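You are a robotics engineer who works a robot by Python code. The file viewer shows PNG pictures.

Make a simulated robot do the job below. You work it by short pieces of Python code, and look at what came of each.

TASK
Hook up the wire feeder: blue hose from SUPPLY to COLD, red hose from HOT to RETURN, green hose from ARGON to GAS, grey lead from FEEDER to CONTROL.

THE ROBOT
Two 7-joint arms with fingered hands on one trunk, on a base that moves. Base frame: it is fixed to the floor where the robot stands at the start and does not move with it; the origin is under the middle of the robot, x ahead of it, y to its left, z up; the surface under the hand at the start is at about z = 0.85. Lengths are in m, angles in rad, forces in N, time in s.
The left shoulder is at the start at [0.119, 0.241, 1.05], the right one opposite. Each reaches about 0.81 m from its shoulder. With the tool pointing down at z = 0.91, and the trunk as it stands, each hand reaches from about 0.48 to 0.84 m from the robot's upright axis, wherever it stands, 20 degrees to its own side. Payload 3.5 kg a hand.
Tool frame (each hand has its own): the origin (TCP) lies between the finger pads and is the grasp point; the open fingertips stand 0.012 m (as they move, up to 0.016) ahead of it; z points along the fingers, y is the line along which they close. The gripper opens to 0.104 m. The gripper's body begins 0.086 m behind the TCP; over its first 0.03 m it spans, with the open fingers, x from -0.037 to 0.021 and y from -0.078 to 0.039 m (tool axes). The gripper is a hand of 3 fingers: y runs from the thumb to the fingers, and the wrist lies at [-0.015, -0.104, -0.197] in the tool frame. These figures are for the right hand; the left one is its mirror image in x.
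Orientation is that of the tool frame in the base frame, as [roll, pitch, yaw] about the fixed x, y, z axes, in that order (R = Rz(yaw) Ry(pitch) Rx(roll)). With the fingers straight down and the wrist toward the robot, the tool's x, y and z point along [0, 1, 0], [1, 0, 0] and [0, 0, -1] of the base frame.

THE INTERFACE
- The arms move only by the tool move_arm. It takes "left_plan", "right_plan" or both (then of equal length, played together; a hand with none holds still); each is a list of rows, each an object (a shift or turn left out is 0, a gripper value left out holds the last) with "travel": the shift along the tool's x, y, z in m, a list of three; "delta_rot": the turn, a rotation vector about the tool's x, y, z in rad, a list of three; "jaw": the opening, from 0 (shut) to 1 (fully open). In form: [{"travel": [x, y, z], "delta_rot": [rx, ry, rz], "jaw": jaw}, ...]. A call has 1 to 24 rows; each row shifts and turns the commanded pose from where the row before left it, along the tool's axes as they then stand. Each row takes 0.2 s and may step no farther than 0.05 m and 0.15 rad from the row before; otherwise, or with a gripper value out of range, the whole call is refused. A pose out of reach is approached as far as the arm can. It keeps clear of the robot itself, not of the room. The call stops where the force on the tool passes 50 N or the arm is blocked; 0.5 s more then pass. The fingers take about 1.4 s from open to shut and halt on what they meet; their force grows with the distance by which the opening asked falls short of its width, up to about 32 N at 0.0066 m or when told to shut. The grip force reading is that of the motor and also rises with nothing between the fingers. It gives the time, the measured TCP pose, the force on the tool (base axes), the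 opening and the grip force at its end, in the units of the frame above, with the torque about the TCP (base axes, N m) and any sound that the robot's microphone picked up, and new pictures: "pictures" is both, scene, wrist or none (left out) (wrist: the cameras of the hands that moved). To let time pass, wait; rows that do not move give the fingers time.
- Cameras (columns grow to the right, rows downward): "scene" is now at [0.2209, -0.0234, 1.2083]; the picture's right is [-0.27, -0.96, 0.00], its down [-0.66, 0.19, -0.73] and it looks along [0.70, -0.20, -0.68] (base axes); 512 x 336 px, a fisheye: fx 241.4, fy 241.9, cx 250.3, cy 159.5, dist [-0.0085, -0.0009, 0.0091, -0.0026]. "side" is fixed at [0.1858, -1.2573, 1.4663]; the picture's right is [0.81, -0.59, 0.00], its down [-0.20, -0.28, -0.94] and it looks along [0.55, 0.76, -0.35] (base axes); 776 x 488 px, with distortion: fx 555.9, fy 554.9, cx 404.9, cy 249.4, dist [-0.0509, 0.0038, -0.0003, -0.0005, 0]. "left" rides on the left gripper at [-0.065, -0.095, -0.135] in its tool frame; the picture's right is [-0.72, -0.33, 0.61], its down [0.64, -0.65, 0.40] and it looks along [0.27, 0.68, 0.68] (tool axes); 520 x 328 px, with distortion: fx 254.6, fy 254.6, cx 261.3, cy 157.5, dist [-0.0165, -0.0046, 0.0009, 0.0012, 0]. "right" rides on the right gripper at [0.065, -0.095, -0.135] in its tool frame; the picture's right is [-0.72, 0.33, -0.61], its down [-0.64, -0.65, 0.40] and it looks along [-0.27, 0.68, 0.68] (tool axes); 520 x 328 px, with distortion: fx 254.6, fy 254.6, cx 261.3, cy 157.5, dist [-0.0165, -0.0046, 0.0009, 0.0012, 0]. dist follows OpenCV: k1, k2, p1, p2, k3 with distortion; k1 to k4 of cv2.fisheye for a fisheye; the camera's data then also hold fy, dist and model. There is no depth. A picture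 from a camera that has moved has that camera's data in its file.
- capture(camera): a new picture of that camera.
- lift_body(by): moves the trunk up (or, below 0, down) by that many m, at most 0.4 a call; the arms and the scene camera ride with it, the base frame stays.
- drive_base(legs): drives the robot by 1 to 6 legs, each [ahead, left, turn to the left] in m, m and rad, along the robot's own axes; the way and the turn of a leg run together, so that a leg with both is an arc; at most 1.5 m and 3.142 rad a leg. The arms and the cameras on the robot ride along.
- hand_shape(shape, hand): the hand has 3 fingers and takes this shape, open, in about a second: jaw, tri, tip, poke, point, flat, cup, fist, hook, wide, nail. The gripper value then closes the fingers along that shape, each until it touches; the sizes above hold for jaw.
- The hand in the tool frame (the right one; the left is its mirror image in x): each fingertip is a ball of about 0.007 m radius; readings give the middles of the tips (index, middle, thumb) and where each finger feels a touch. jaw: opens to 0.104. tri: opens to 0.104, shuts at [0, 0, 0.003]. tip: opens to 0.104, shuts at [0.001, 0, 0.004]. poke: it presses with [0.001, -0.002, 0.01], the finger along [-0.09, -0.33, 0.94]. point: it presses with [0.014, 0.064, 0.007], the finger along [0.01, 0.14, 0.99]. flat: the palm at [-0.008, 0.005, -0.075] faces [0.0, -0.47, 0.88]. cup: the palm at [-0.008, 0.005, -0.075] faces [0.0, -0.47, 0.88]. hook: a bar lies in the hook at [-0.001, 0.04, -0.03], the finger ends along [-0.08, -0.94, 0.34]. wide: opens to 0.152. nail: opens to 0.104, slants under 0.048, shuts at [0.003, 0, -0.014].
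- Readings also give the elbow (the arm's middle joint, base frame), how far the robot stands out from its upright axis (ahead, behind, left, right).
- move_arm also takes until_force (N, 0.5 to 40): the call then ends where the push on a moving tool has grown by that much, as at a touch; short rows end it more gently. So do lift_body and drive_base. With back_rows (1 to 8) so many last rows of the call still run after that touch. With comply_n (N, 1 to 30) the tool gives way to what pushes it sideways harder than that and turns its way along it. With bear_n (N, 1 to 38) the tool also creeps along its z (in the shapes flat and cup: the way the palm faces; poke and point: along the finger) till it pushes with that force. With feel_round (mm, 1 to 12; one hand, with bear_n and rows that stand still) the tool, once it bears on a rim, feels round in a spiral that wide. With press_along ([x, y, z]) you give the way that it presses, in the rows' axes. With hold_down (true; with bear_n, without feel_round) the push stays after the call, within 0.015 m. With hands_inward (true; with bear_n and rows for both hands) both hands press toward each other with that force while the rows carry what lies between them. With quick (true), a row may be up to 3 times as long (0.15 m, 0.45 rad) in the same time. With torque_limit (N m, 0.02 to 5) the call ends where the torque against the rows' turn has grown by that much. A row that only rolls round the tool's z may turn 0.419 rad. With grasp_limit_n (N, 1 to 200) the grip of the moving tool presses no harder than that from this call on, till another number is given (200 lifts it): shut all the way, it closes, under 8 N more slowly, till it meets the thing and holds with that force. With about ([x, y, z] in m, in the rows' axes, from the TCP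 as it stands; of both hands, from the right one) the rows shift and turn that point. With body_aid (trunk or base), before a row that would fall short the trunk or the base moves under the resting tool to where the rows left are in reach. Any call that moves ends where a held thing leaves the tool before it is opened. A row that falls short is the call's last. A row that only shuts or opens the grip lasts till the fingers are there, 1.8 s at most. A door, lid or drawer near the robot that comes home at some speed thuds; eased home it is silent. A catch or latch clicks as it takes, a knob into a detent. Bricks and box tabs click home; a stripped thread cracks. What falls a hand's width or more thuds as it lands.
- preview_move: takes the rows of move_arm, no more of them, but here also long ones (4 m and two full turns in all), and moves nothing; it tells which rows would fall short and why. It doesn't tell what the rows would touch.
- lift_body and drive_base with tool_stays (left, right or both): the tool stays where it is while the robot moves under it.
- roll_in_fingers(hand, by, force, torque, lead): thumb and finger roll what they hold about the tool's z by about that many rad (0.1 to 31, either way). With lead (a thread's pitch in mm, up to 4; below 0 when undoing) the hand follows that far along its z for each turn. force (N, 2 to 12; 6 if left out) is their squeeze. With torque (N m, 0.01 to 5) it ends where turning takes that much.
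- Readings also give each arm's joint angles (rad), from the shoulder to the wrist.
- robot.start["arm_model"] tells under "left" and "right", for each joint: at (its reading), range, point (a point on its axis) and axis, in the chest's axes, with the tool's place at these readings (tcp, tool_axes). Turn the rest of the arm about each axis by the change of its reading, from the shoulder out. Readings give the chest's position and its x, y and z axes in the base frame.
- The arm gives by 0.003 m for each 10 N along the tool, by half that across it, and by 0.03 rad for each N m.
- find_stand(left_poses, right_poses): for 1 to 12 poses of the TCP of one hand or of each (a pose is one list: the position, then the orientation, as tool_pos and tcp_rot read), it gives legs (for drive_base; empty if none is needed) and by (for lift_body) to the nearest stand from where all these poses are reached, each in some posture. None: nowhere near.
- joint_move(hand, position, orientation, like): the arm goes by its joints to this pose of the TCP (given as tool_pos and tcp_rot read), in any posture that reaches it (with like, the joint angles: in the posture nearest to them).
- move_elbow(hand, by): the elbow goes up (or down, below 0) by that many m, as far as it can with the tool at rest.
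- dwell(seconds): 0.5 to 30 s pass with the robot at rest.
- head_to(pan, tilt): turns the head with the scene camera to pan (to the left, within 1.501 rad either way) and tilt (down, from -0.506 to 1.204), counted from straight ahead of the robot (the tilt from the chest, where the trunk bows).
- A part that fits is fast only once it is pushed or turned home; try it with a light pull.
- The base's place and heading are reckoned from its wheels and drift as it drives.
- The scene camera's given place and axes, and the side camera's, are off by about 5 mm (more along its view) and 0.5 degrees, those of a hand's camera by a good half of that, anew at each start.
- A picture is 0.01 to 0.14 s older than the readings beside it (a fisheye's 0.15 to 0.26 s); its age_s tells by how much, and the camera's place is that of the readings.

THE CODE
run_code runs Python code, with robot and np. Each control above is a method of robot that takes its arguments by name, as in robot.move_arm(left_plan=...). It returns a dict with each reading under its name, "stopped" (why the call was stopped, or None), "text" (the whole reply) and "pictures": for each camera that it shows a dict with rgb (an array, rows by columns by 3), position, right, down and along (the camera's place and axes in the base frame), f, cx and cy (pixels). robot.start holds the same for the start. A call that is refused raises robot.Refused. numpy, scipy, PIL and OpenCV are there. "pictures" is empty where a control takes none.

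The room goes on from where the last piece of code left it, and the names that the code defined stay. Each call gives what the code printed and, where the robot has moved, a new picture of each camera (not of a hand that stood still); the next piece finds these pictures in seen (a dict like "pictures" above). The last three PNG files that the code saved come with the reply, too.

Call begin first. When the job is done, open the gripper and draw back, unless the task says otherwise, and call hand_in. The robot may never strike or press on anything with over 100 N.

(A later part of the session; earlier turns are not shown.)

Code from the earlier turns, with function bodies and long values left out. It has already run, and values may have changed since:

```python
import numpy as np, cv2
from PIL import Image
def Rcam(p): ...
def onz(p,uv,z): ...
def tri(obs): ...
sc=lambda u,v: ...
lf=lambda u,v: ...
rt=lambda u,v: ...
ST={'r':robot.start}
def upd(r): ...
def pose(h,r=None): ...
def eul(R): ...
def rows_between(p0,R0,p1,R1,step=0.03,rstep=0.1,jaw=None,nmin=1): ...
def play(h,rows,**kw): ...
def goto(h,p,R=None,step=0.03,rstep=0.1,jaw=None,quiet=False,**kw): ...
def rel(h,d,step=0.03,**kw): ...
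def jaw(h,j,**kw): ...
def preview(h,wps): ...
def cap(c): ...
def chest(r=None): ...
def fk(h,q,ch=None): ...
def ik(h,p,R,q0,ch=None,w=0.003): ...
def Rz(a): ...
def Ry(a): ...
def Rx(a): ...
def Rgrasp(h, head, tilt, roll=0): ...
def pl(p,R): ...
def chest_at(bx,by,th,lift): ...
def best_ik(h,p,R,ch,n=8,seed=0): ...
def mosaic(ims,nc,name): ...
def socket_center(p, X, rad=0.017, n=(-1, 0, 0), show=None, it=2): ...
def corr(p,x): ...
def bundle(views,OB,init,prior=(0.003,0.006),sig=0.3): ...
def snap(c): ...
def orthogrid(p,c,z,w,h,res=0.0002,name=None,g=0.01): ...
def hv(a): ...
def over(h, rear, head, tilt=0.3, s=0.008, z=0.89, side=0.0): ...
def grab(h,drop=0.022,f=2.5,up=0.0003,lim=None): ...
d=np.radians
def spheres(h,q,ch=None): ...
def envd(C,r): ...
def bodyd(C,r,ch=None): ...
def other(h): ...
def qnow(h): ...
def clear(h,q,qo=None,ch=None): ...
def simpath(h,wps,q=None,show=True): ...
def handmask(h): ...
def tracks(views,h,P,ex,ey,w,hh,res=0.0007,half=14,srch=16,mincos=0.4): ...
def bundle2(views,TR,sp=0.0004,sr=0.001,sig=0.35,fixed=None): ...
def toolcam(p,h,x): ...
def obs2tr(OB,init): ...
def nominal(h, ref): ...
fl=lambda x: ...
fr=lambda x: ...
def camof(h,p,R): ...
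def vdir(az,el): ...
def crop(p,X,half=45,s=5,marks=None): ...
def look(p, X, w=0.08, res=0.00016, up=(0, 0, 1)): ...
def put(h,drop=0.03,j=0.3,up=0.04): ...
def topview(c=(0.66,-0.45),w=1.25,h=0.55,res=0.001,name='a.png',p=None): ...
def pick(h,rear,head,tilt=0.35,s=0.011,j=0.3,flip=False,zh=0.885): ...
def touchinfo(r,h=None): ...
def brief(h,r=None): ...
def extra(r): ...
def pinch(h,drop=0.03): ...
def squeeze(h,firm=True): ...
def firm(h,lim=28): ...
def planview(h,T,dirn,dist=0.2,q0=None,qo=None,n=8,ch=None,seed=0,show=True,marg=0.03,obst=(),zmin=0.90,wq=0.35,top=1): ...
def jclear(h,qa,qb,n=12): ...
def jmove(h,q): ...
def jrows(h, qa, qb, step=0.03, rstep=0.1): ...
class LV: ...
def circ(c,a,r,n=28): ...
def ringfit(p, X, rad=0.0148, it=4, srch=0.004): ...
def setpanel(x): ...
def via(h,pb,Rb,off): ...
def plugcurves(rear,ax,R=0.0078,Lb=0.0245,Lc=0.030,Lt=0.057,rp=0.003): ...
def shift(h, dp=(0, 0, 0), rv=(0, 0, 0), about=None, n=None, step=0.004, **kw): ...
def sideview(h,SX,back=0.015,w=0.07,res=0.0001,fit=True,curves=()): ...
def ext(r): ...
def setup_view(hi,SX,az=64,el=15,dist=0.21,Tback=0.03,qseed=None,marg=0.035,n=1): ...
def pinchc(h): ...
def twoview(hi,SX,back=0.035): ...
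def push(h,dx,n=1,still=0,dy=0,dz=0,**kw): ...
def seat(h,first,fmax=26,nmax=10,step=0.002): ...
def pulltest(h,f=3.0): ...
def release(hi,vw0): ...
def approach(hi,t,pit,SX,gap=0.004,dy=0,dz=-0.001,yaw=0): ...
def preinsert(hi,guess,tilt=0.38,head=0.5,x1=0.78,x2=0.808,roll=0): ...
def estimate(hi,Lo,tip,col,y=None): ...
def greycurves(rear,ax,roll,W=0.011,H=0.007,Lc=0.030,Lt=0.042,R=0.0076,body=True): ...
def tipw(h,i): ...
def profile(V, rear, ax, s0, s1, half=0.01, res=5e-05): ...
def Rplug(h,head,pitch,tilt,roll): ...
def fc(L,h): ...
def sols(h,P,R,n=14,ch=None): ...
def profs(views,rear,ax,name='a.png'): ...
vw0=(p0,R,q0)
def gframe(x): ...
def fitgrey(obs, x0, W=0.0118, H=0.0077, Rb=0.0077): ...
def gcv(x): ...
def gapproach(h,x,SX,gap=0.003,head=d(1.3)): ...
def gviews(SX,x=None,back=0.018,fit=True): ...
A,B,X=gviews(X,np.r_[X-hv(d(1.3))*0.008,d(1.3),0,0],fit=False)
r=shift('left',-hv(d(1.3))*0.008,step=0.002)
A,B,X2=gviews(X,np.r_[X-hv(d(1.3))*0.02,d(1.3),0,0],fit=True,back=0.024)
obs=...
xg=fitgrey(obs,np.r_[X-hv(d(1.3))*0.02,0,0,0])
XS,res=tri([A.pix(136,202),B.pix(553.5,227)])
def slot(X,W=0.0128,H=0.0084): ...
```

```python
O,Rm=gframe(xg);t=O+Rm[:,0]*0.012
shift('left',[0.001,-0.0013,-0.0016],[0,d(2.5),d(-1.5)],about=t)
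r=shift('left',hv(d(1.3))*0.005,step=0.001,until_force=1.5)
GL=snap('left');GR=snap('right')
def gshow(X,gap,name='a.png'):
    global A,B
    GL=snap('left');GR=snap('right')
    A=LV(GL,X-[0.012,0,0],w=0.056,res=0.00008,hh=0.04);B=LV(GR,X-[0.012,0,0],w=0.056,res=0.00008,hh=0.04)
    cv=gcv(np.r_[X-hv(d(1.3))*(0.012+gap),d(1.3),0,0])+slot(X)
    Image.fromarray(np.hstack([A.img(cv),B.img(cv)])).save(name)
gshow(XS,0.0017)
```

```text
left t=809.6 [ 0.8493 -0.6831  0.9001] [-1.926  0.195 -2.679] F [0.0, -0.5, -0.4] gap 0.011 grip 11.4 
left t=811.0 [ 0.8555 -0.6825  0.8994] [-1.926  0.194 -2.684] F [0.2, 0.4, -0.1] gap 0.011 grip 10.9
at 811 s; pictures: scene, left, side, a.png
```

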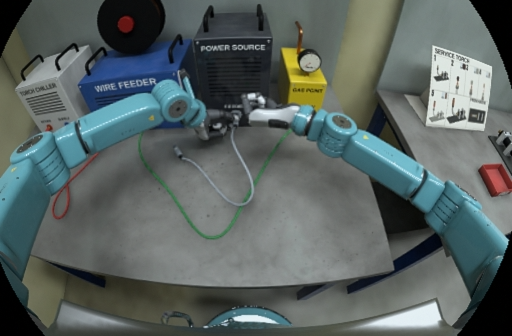

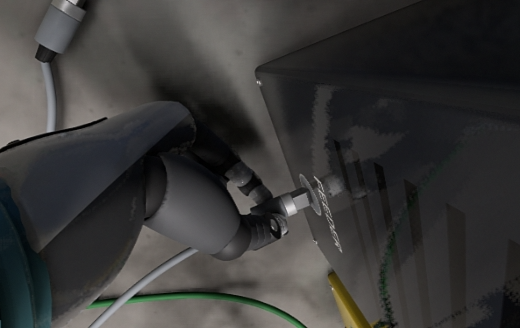

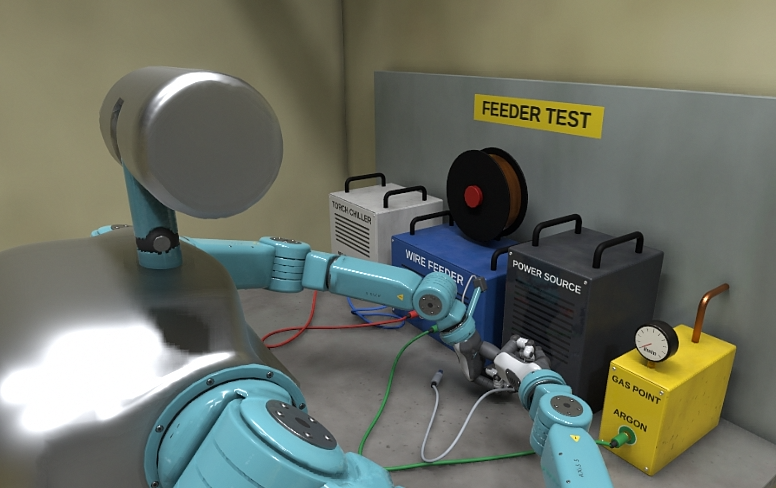

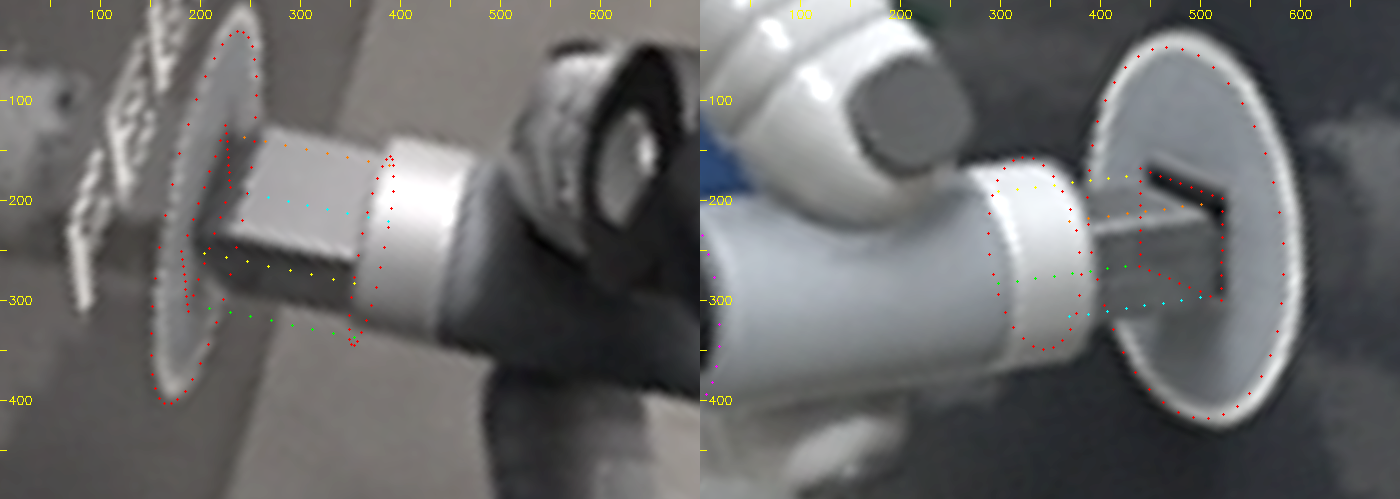

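```python
shift('left',[0,0.0008,0.0007])
r=shift('left',hv(d(1.3))*0.002,step=0.0005,until_force=1.5)
gshow(XS,-0.0003)
```

```text
left t=811.5 [ 0.8544 -0.6824  0.9008] [-1.926  0.195 -2.681] F [-0.8, -0.7, -1.6] gap 0.0114 grip 12.1 
left t=812.9 [ 0.8578 -0.6819  0.899 ] [-1.927  0.195 -2.682] F [0.2, -0.1, -0.2] gap 0.0102 grip 12.0
at 813 s; pictures: scene, side, a.png
```

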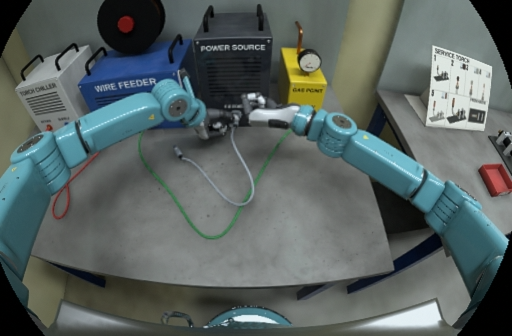

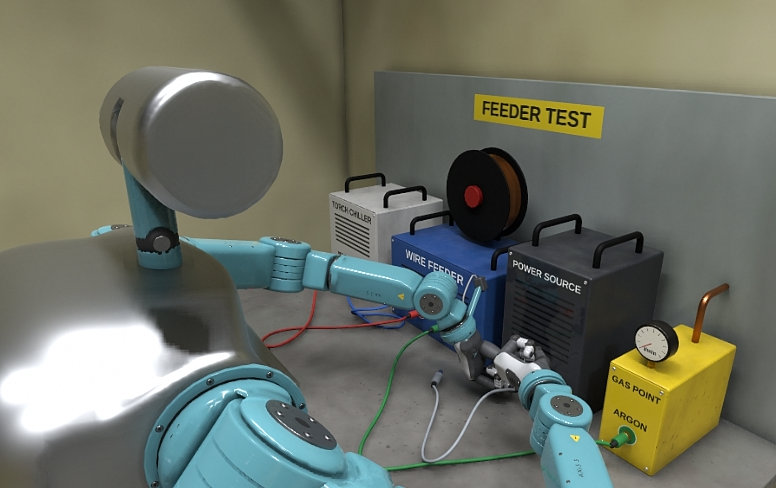

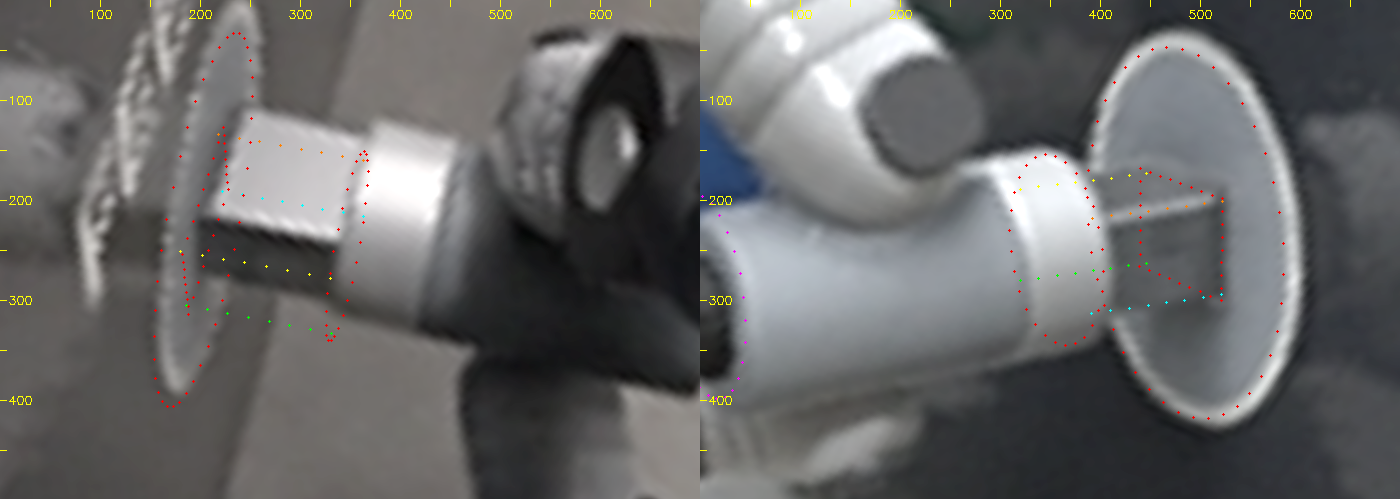

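```python
r=shift('left',hv(d(1.3))*0.003+[0,0.0003,-0.0002],step=0.0005,until_force=2.0);print(r['left_fingertips'])
gshow(XS,-0.003)
```

```text
>> stopped in row 6 (left hand): force
left t=814.9 [ 0.8564 -0.6825  0.8985] [-1.929  0.192 -2.682] F [-3.1, 0.4, -1.8] gap 0.0102 grip 15.4 STOP
[[-0.0048, 0.0109, 0.0054], [0.0072, -0.0023, -0.0585], [-0.0024, -0.0129, 0.0022]]
at 815 s; pictures: scene, side, a.png
```

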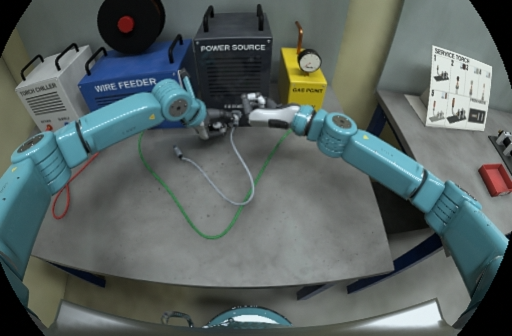

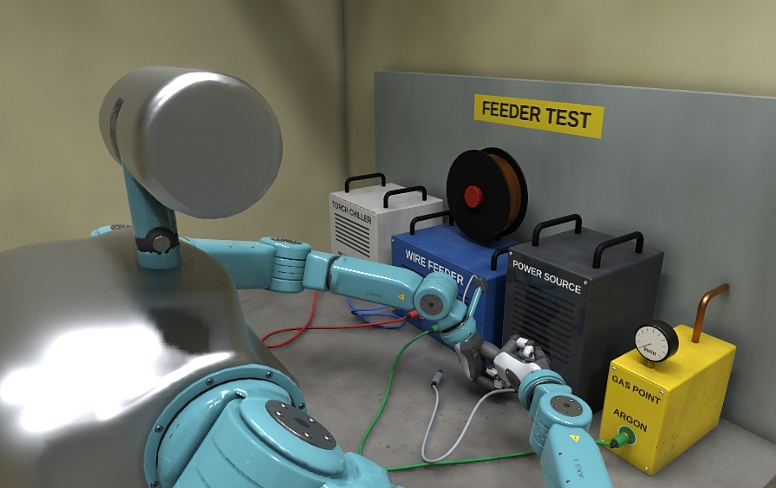

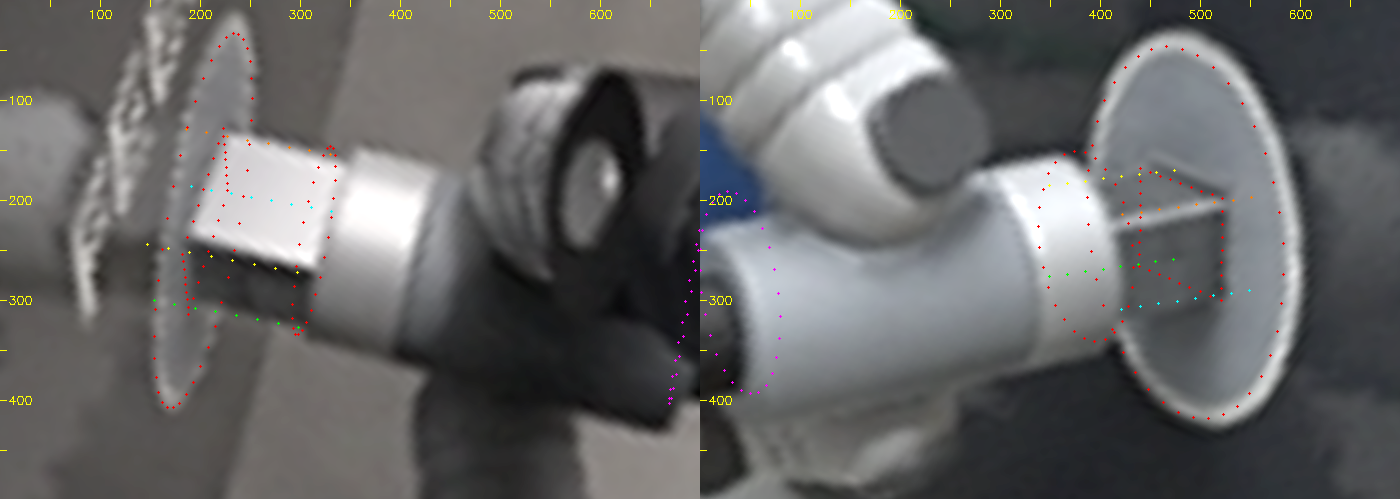

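```python
shift('left',[0,0,0],[0,d(5),0],about=XS,n=3);print(ST['r']['left_fingertips'])
r=shift('left',hv(d(1.3))*0.002,step=0.0007);r=play('left',[{}]*3);brief('left');print(r['left_fingertips']);touchinfo(r,'left')
gshow(XS,-0.004)
```

```text
left t=815.9 [ 0.8574 -0.6823  0.9028] [-1.964  0.117 -2.687] F [-1.6, 1.0, -1.0] gap 0.0099 grip 11.5 
[[-0.0014, 0.0111, 0.0043], [0.0084, -0.0015, -0.06], [-0.0025, -0.0141, 0.0025]]
left t=816.8 [ 0.8587 -0.683   0.9032] [-1.963  0.118 -2.689] F [-3.9, 0.4, -0.1] gap 0.0099 grip 25.8 
left t=817.5 [ 0.8587 -0.683   0.9033] [-1.963  0.118 -2.689] F [-3.7, 1.2, 0.0] gap 0.0089 grip 26.0 
[[-0.0015, 0.0113, 0.0046], [0.0079, -0.0019, -0.059], [-0.0014, -0.0136, 0.0015]]
    ['left_touch: [[-0.0008, 0.0069, 0.003], -, [-0.0022, -0.008, 0.0023]]']
at 818 s; pictures: scene, left, side, a.png
```

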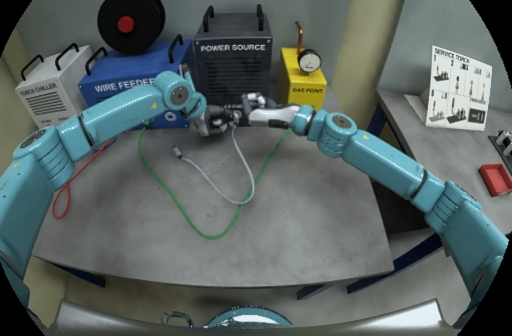

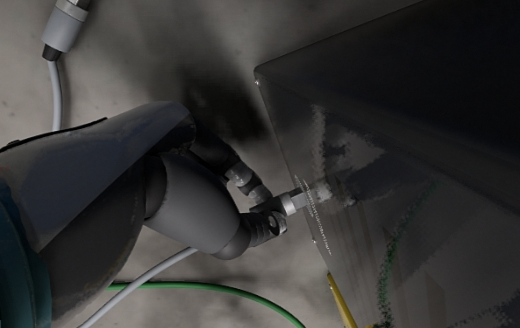

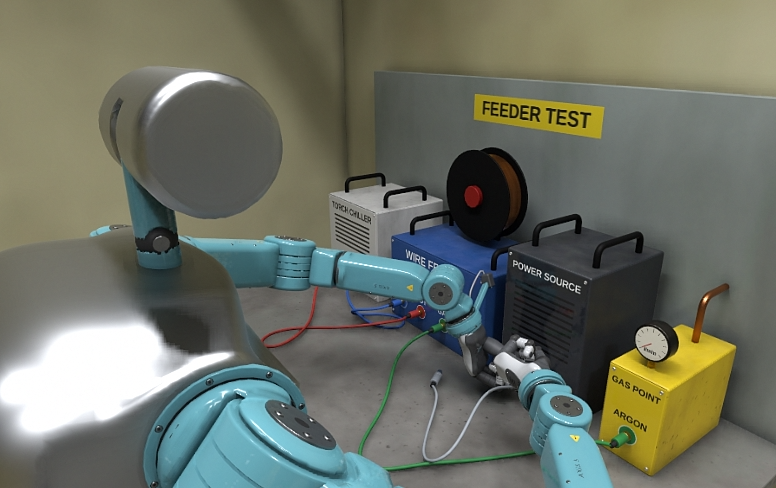

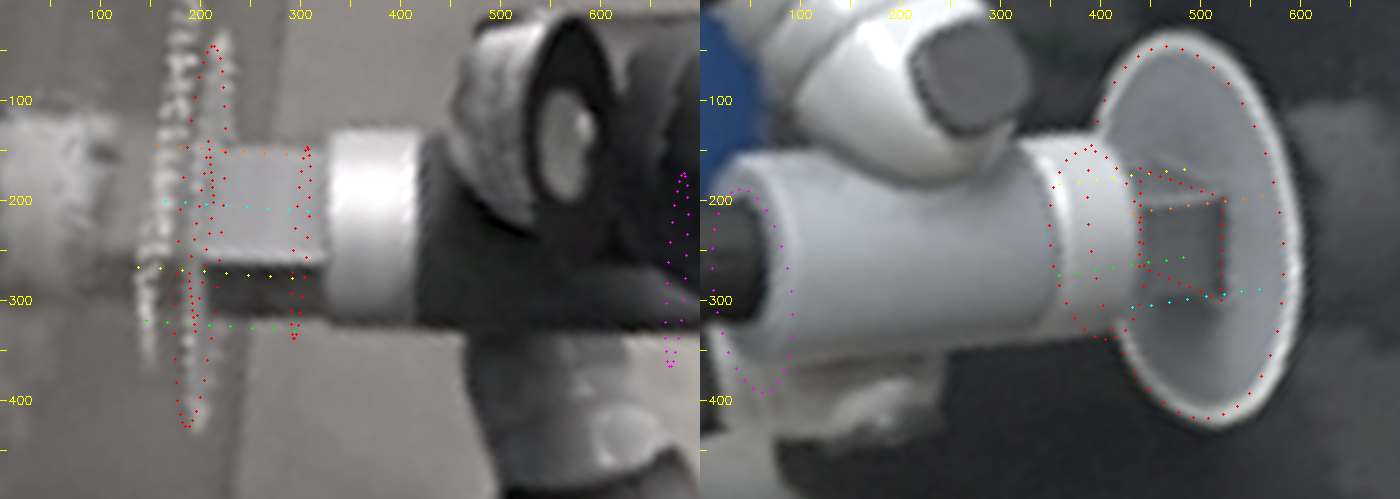

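```python
GL=A.p;print(GL['position'],XS,ST['r']['left_moment'],ST['r']['left_contact_force'])
p_,R_=pose('left');print(R_.round(3))
SC=snap('scene');SD=snap('side')
c=GL['position']
im1=LV(SD,c,w=0.25,res=0.0005).img();im2=LV(SC,c,w=0.25,res=0.0005).img()
Image.fromarray(np.hstack([im1,im2])).save('a.png');print(Rcam(GL).round(2))
```

```text
[ 0.8652 -0.5823  1.0526] [ 0.8884 -0.6866  0.8985] [0.03, -0.01, -0.03] [-3.7, 1.2, 0.0]
[[-0.893 -0.069  0.445]
 [-0.434  0.391 -0.811]
 [-0.118 -0.918 -0.38 ]]
[[ 0.94 -0.34  0.02]
 [-0.31 -0.87 -0.39]
 [ 0.15  0.36 -0.92]]
at 818 s; pictures: a.png
```

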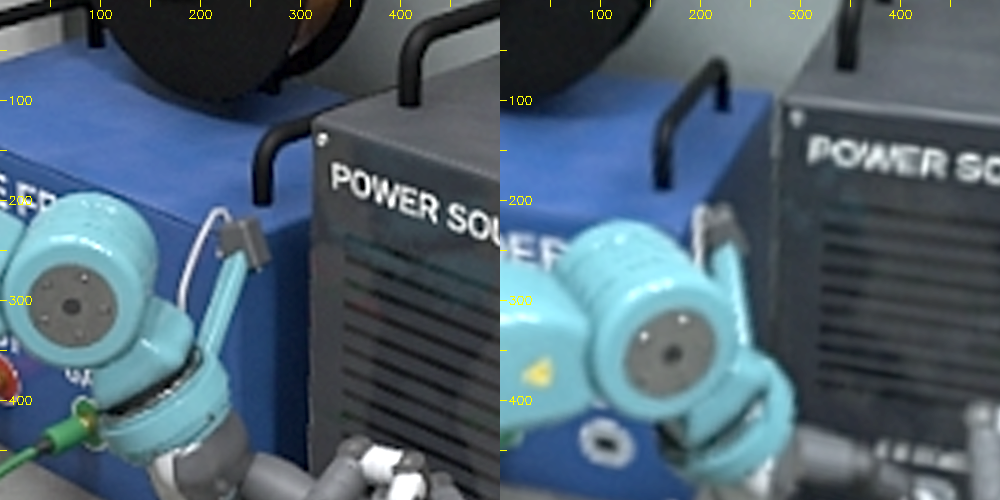

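```python
shift('left',[0,0,0],[0,d(-3),0],about=XS,n=2)
for i in range(3):
    r=push('left',0.0015,n=2);brief('left');print('   M',r['left_moment'],r['left_fingertips'][0],r['left_fingertips'][2])
    if ext(r) or r['left_contact_force'][0]<-12: break
gshow(XS,-0.006)
```

```text
left t=818.4 [ 0.8586 -0.6828  0.9012] [-1.942  0.166 -2.686] F [-1.5, 0.2, -0.1] gap 0.0087 grip 11.9 
left t=819.4 [ 0.8596 -0.6818  0.901 ] [-1.944  0.165 -2.688] F [-4.3, 0.8, -1.1] gap 0.0111 grip 24.8 
   M [0.0, 0.03, 0.01] [-0.001, 0.0099, 0.0041] [0.0, -0.0138, 0.0021]
left t=820.0 [ 0.8598 -0.6811  0.9008] [-1.945  0.165 -2.688] F [-5.4, -0.4, -1.2] gap 0.0095 grip 26.0 
   M [-0.01, 0.01, 0.0] [-0.0013, 0.0105, 0.0039] [-0.0016, -0.0133, 0.0017]
left t=820.6 [ 0.863  -0.6806  0.9001] [-1.945  0.165 -2.688] F [-3.9, -0.2, 0.2] gap 0.0094 grip 26.2 
   M [-0.02, 0.03, -0.04] [-0.0013, 0.0105, 0.0039] [-0.0007, -0.0127, 0.0023]
at 821 s; pictures: scene, left, side, a.png
```

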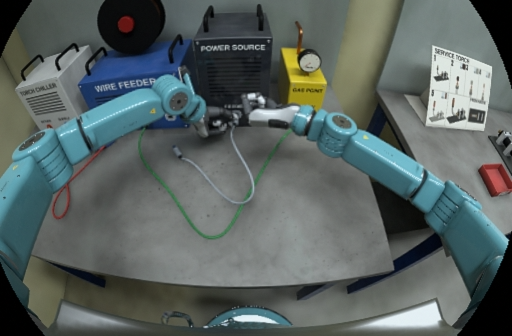

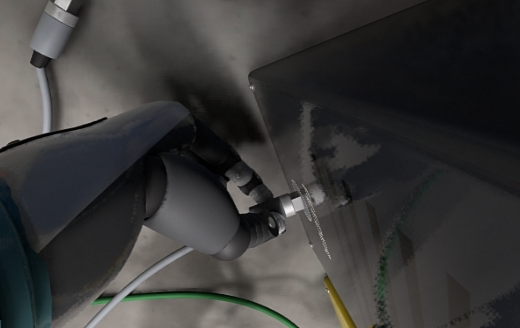

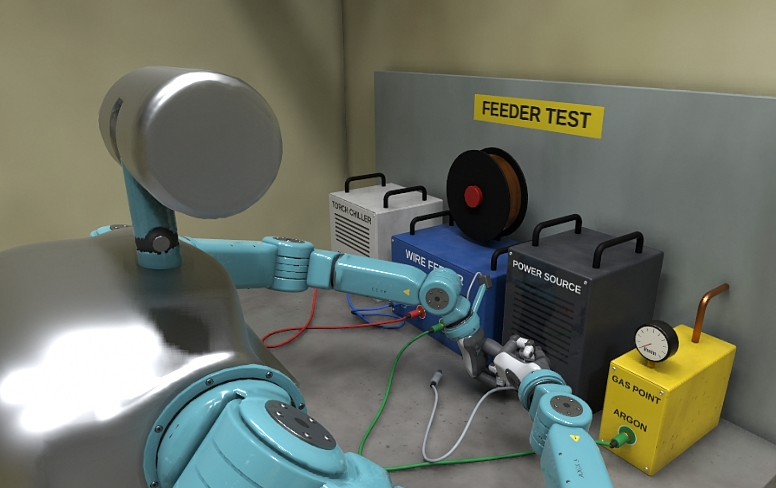

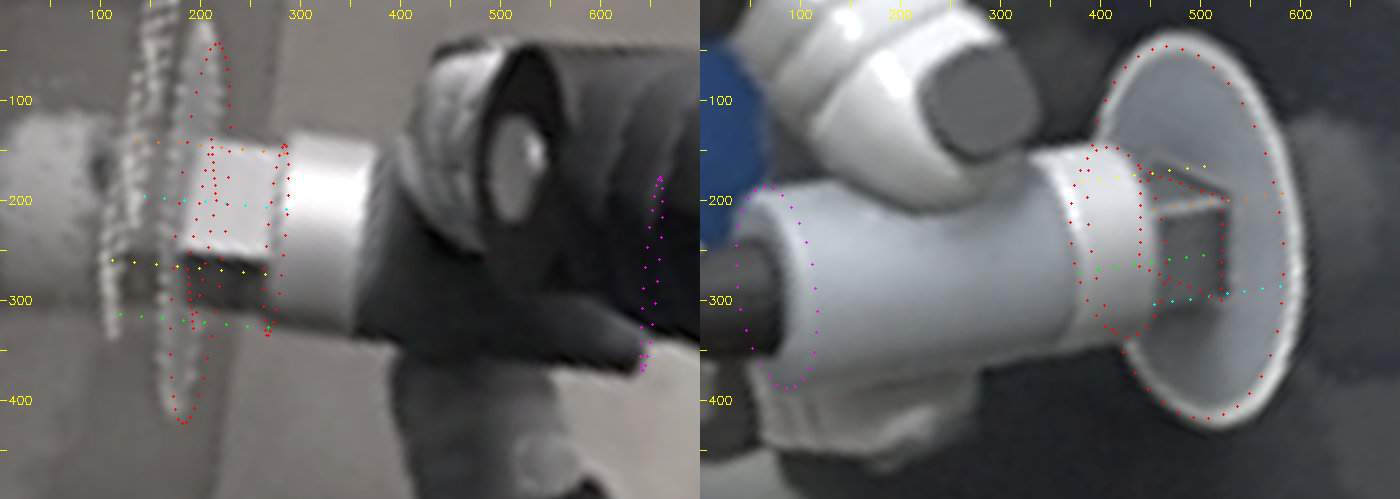

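```python
shift('left',[0,0,0],-d(3)*pose('left')[1][:,1],about=pinchc('left'),n=2)
sn=False
for i in range(8):
    r=push('left',0.0015,n=2);brief('left');print('   M',r['left_moment'],r['left_fingertips'][0],r['left_fingertips'][2])
    sn=bool(ext(r))
    if sn or r['left_contact_force'][0]<-19 or np.abs(r['left_moment']).max()>0.4: break
print(sn);gshow(XS,-0.012);print(A.p['position'])
```

```text
left t=821.2 [ 0.8626 -0.6827  0.8998] [-1.934  0.183 -2.638] F [-3.9, 0.2, -1.2] gap 0.0094 grip 26.1 
left t=821.8 [ 0.863  -0.6827  0.8999] [-1.934  0.182 -2.64 ] F [-5.0, 0.2, -1.1] gap 0.0094 grip 26.4 
   M [0.01, 0.04, -0.02] [-0.0013, 0.0105, 0.0039] [-0.0006, -0.013, 0.0018]
left t=822.5 [ 0.8632 -0.6805  0.9013] [-1.937  0.182 -2.643] F [-6.9, 0.1, -1.5] gap 0.0094 grip 25.9 
   M [-0.03, 0.05, -0.03] [-0.0013, 0.0105, 0.0039] [0.0008, -0.012, 0.0015]
left t=822.9 [ 0.8637 -0.6804  0.9011] [-1.933  0.181 -2.642] F [-8.7, 1.2, -0.6] gap 0.0094 grip 25.7 
   M [-0.03, 0.05, -0.01] [-0.0013, 0.0105, 0.0039] [0.0008, -0.012, 0.0015]
left t=823.5 [ 0.8651 -0.6815  0.8998] [-1.935  0.183 -2.643] F [-10.8, 1.0, 0.2] gap 0.0091 grip 26.7 
   M [-0.02, 0.04, -0.03] [-0.0013, 0.0105, 0.0039] [0.0003, -0.013, 0.002]
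left t=824.1 [ 0.8652 -0.6824  0.9015] [-1.936  0.181 -2.644] F [-13.6, 2.1, 0.7] gap 0.009 grip 25.5 
   M [-0.03, 0.04, -0.07] [-0.0013, 0.0105, 0.0039] [0.0003, -0.013, 0.002]
left t=824.6 [ 0.8654 -0.6824  0.9015] [-1.936  0.181 -2.644] F [-15.1, 1.1, 0.3] gap 0.0091 grip 25.6 
   M [-0.05, 0.06, -0.07] [-0.0013, 0.0105, 0.0039] [0.0003, -0.013, 0.002]
left t=825.2 [ 0.8666 -0.6826  0.9002] [-1.936  0.179 -2.646] F [-16.3, 1.9, 0.0] gap 0.0091 grip 26.0 
   M [-0.03, 0.07, -0.04] [-0.0013, 0.0105, 0.0039] [0.0011, -0.0131, 0.0016]
   >> heard: snap
left t=825.9 [ 0.8704 -0.6806  0.9009] [-1.934  0.181 -2.644] F [-12.8, 2.4, 0.9] gap 0.0091 grip 26.6 
   M [-0.03, 0.03, 0.0] [-0.0013, 0.0105, 0.0039] [-0.0008, -0.0126, 0.0023]
True
[ 0.8621 -0.5825  1.0518]
at 826 s; pictures: scene, left, side, a.png
```

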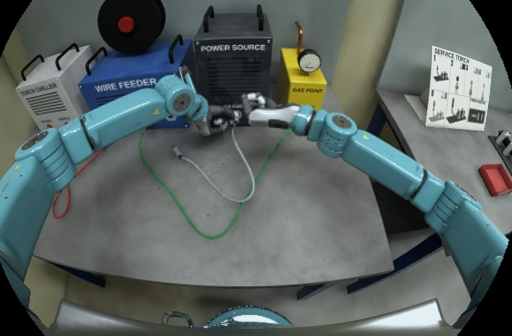

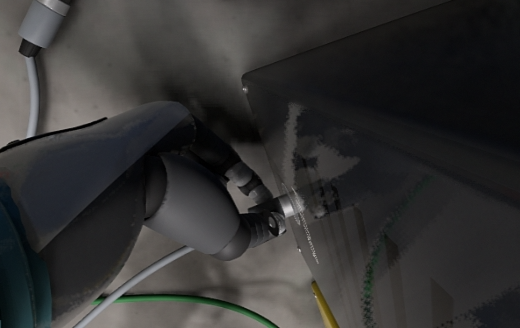

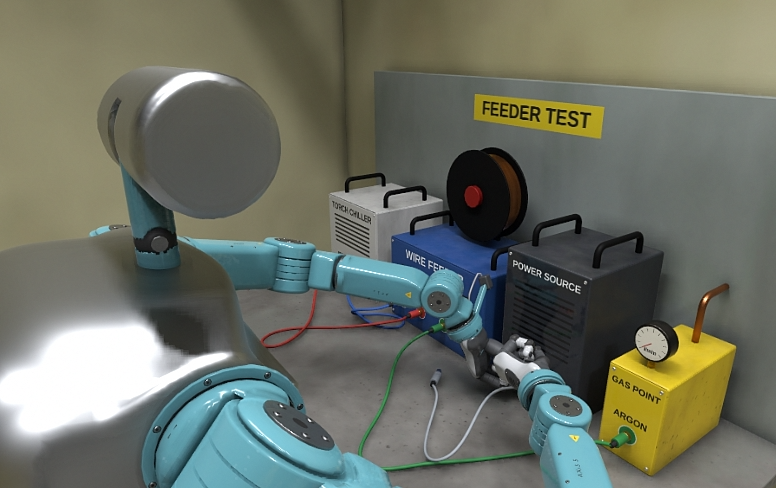

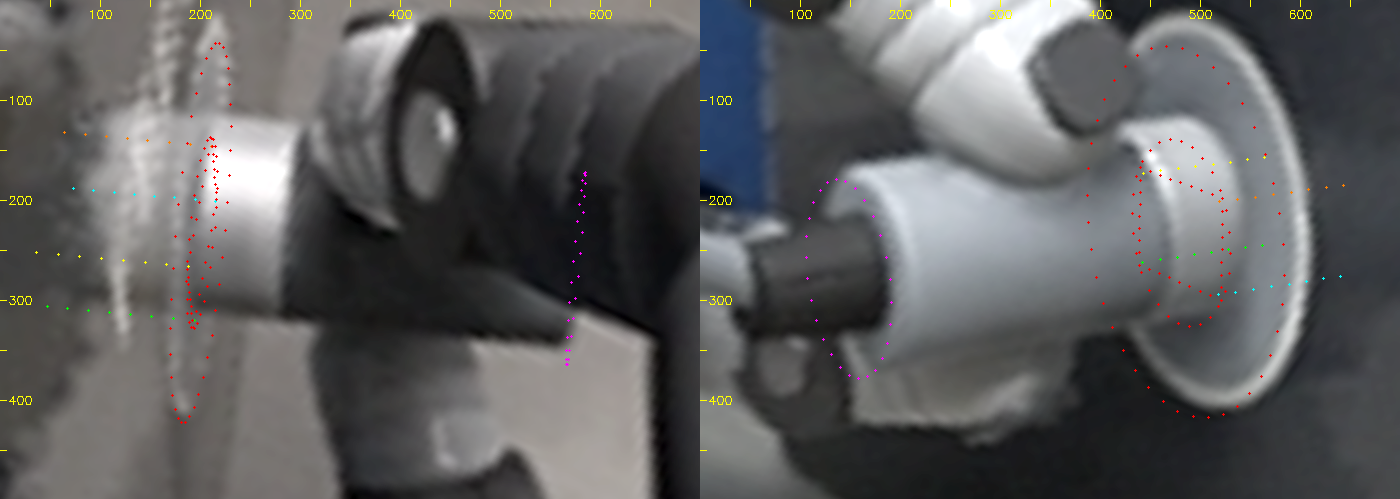

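```python
ok=pulltest('left');print(ok)
if ok:
    push('left',0.001);jaw('left',0.3)
    goto('right',*vw0[:2],step=0.025)
    shift('left',[-0.025,0.035,0.012],step=0.008,until_force=4)
    shift('left',[-0.04,0.0,0.05],step=0.015)
    topview([0.72,-0.62],0.5,0.45,0.0006,'a.png')
```

```text
left t=830.7 [ 0.8682 -0.6812  0.901 ] [-1.932  0.186 -2.64 ] F [4.4, -0.7, 0.2] gap 0.01 grip 25.7 
True
left t=832.9 [ 0.868  -0.6809  0.901 ] [-1.932  0.186 -2.638] F [-0.6, 0.6, 0.9] gap 0.0314 grip 0.1 
right t=834.7 [ 0.7598 -0.8413  1.0443] [-0.784  1.224 -0.371] F [-0.5, -0.2, -0.7] gap 0.0 grip 0.3 
left t=837.0 [ 0.8406 -0.6469  0.9121] [-1.934  0.187 -2.639] F [-0.1, -0.9, -0.3] gap 0.0314 grip 0.0 
left t=838.4 [ 0.8008 -0.6465  0.9618] [-1.935  0.186 -2.637] F [0.1, 0.5, -0.2] gap 0.0314 grip 0.0
at 838 s; pictures: scene, right, left, side, a.png
```

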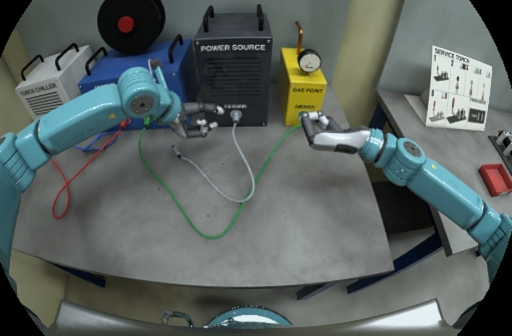

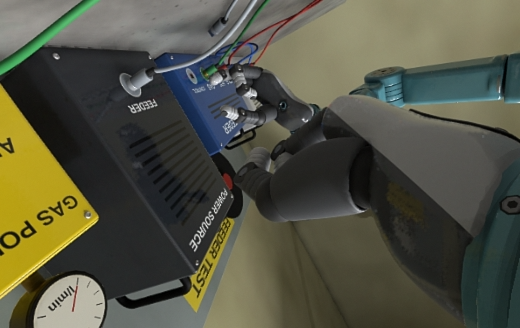

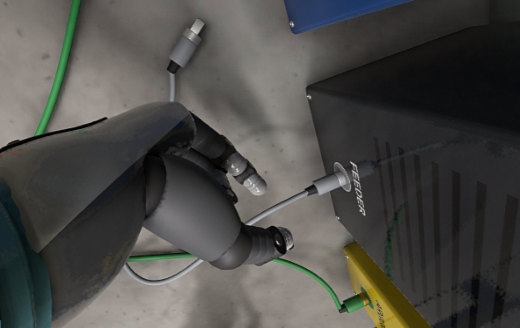

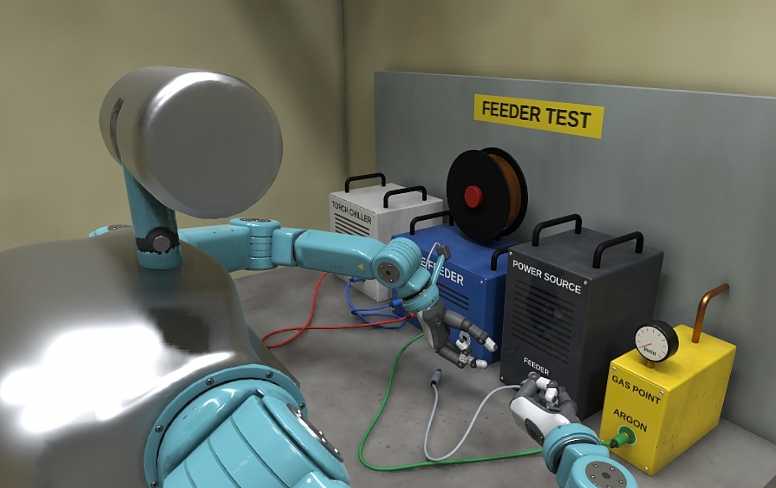

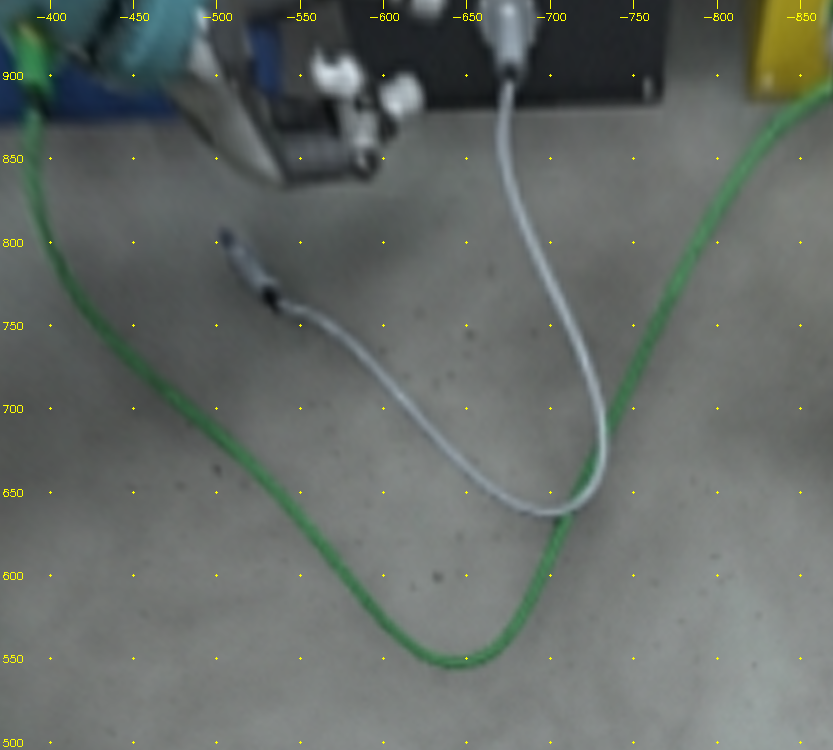

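```python
G1=snap('left');C0=onz(G1,[186,50],0.858);print(C0)
R2=Rgrasp('right',d(35),0.7,0)
simpath('left',[([0.78,-0.56,0.97],Rgrasp('right',d(20),0.7,-0.5)),([0.765,-0.545,0.93],R2)])
goto('left',[0.78,-0.56,0.97],Rgrasp('right',d(20),0.7,-0.5),step=0.02);goto('left',[0.765,-0.545,0.93],R2,step=0.02)
G2=snap('left')
A=LV(G1,C0,w=0.07,res=0.00014);B=LV(G2,C0,w=0.07,res=0.00014)
Image.fromarray(np.hstack([A.img(),B.img()])).save('a.png')
```

```text
[ 0.7839 -0.5299  0.858 ]
  q [ 1.62  0.49 -1.62  1.83 -2.2   1.8   0.45] err 0.0000 clear env/arm/body [0.079 0.171 0.184]
  q [ 1.7   0.1  -1.99  1.33 -1.88  1.99  0.47] err 0.0000 clear env/arm/body [0.065 0.06  0.162]
left t=840.7 [ 0.7803 -0.5602  0.971 ] [-2.527  0.6   -2.412] F [0.5, -0.1, -0.4] gap 0.0314 grip 0.0 
left t=842.5 [ 0.7664 -0.5458  0.9312] [-3.136  0.698 -2.526] F [0.5, 0.9, 0.9] gap 0.0314 grip 0.2
at 842 s; pictures: scene, left, side, a.png
```

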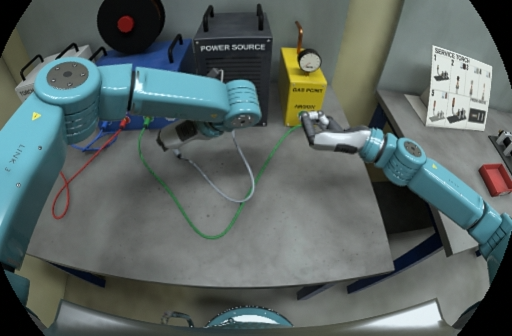

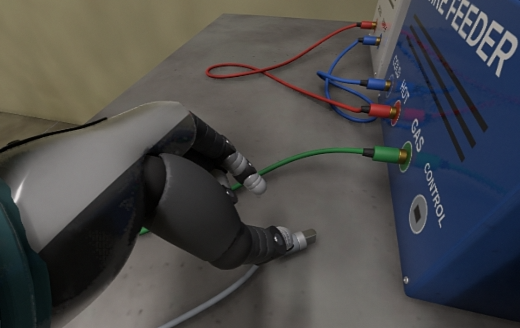

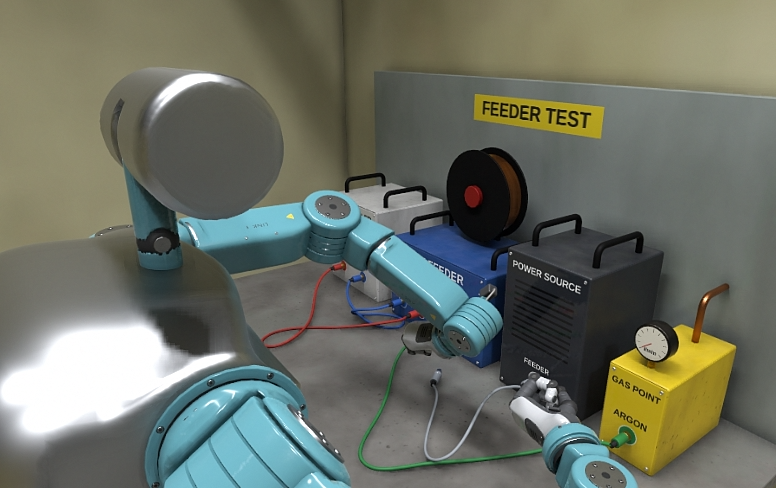

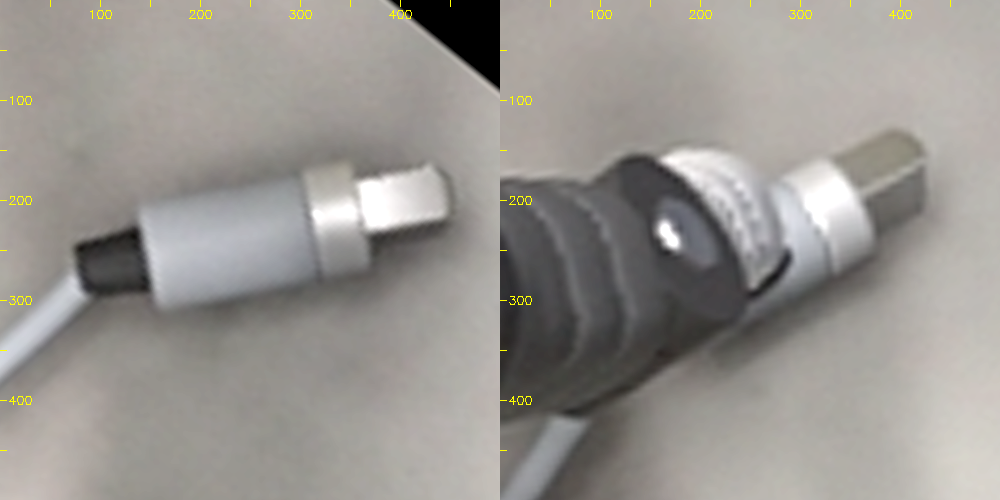

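```python
obs=[(A,'c',(142,208)),(A,'c',(250,183)),(A,'c',(345,161)),(A,'c',(162,308)),(A,'c',(260,291)),(A,'c',(365,268)),(A,(1,1),(362,180)),(A,(1,1),(428,165)),(A,(1,-1),(370,234)),(A,(1,-1),(440,220)),(A,('r',0),(360,215)),(A,('r',-0.03),(146,255)),
(B,'c',(320,159)),(B,'c',(285,178)),(B,'c',(370,252)),(B,'c',(260,315)),(B,(1,1),(335,157)),(B,(1,1),(385,131)),(B,(1,-1),(362,196)),(B,(1,-1),(420,163)),(B,(-1,-1),(375,238)),(B,(-1,-1),(420,210)),(B,('r',0),(362,200))]
xg=fitgrey(obs,np.r_[0.797,-0.52,0.858,d(38),0,d(90)])
O,Rm=gframe(xg);Xr=O-Rm[:,0]*0.03;axg=Rm[:,0];print(Xr)
profs([G1,G2],Xr,axg,'b.png')
Image.fromarray(np.hstack([A.img(gcv(xg)),B.img(gcv(xg))])).save('a.png')
```

```text
collar [ 0.7973 -0.5194  0.8552] head/pitch/roll [ 33.4  10.4 -38.3] res [-0.6  0.7  1.8 -0.1 -0.6 -1.8 -0.4  0.3 -3.  -2.4  0.   0.6 -0.4 -0.3  0.2 -0.   0.4  0.   0.3  0.2 -0.3 -0.1  0.7]
[ 0.7726 -0.5356  0.8498]
view angle -4.4
view angle -24.4
at 842 s; pictures: b.png, a.png
```

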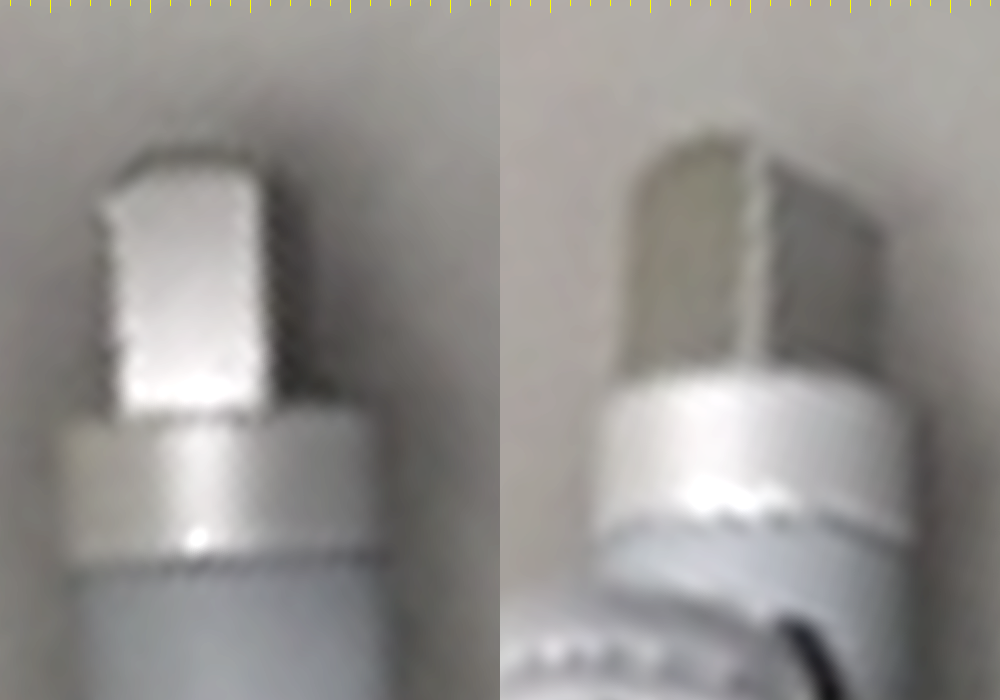

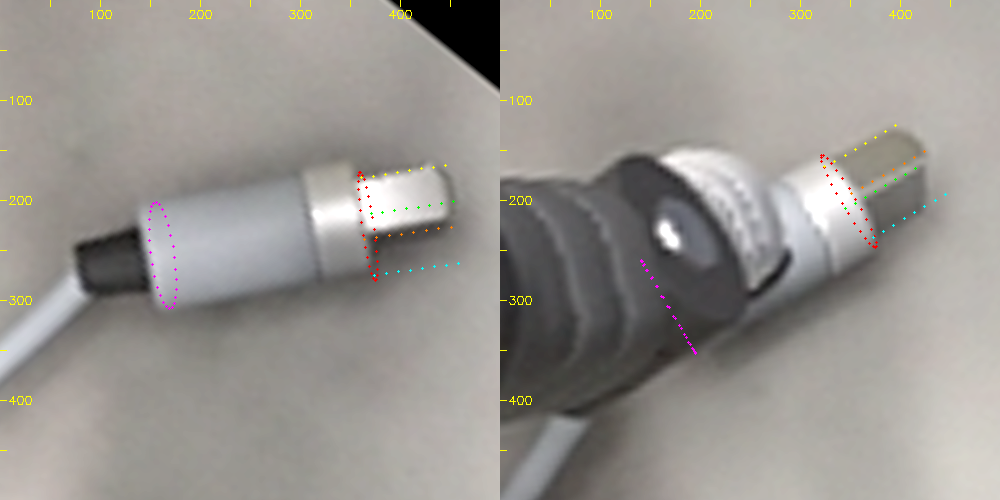

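```python
Xr=onz(*A.pix(150,257),0.8578);Xf=onz(*A.pix(358,215),0.8578);axg=(Xf-Xr)/np.linalg.norm(Xf-Xr);hd=np.arctan2(axg[1],axg[0]);print(Xr,Xf,np.linalg.norm(Xf-Xr),np.degrees(hd))
nL=np.array([-np.sin(hd),np.cos(hd),0]);M=Xr+axg*0.015
R3=Rgrasp('right',d(15),0.6,0)
goto('left',[0.78,-0.56,0.925],R3,step=0.02,jaw=0.45);jaw('left',0.45)
T0=np.r_[(M+nL*0.004)[:2],0.885]
rel('left',T0-tipw('left',0),step=0.012);print(tipw('left',0),T0,qnow('left').round(2),np.round(clear('left',qnow('left')),3))
G=snap('left');A=LV(G,M+[0,0,0.008],w=0.08,res=0.00016)
Image.fromarray(A.img(greycurves(Xr,axg,d(82),W=0.0118,H=0.0077)+fc(A,'left'))).save('a.png')
```

```text
[ 0.7718 -0.537   0.8578] [ 0.7954 -0.5188  0.8578] 0.02975205225700306 37.497145303363666
left t=843.7 [ 0.7794 -0.56    0.9249] [ 3.136  0.6   -2.884] F [-0.3, -0.2, -0.1] gap 0.0465 grip 0.0 
left t=844.0 [ 0.7792 -0.5601  0.9254] [ 3.135  0.603 -2.881] F [-1.0, 0.1, 0.3] gap 0.0465 grip 0.1 
left t=845.3 [ 0.7864 -0.5533  0.8871] [ 3.135  0.603 -2.881] F [1.1, 0.2, 0.3] gap 0.0465 grip 0.0 
[ 0.781  -0.5222  0.8841] [ 0.7812 -0.5247  0.885 ] [ 1.73  0.13 -2.13  1.44 -1.98  1.72  0.25] [0.024 0.083 0.167]
at 845 s; pictures: scene, left, side, a.png
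```

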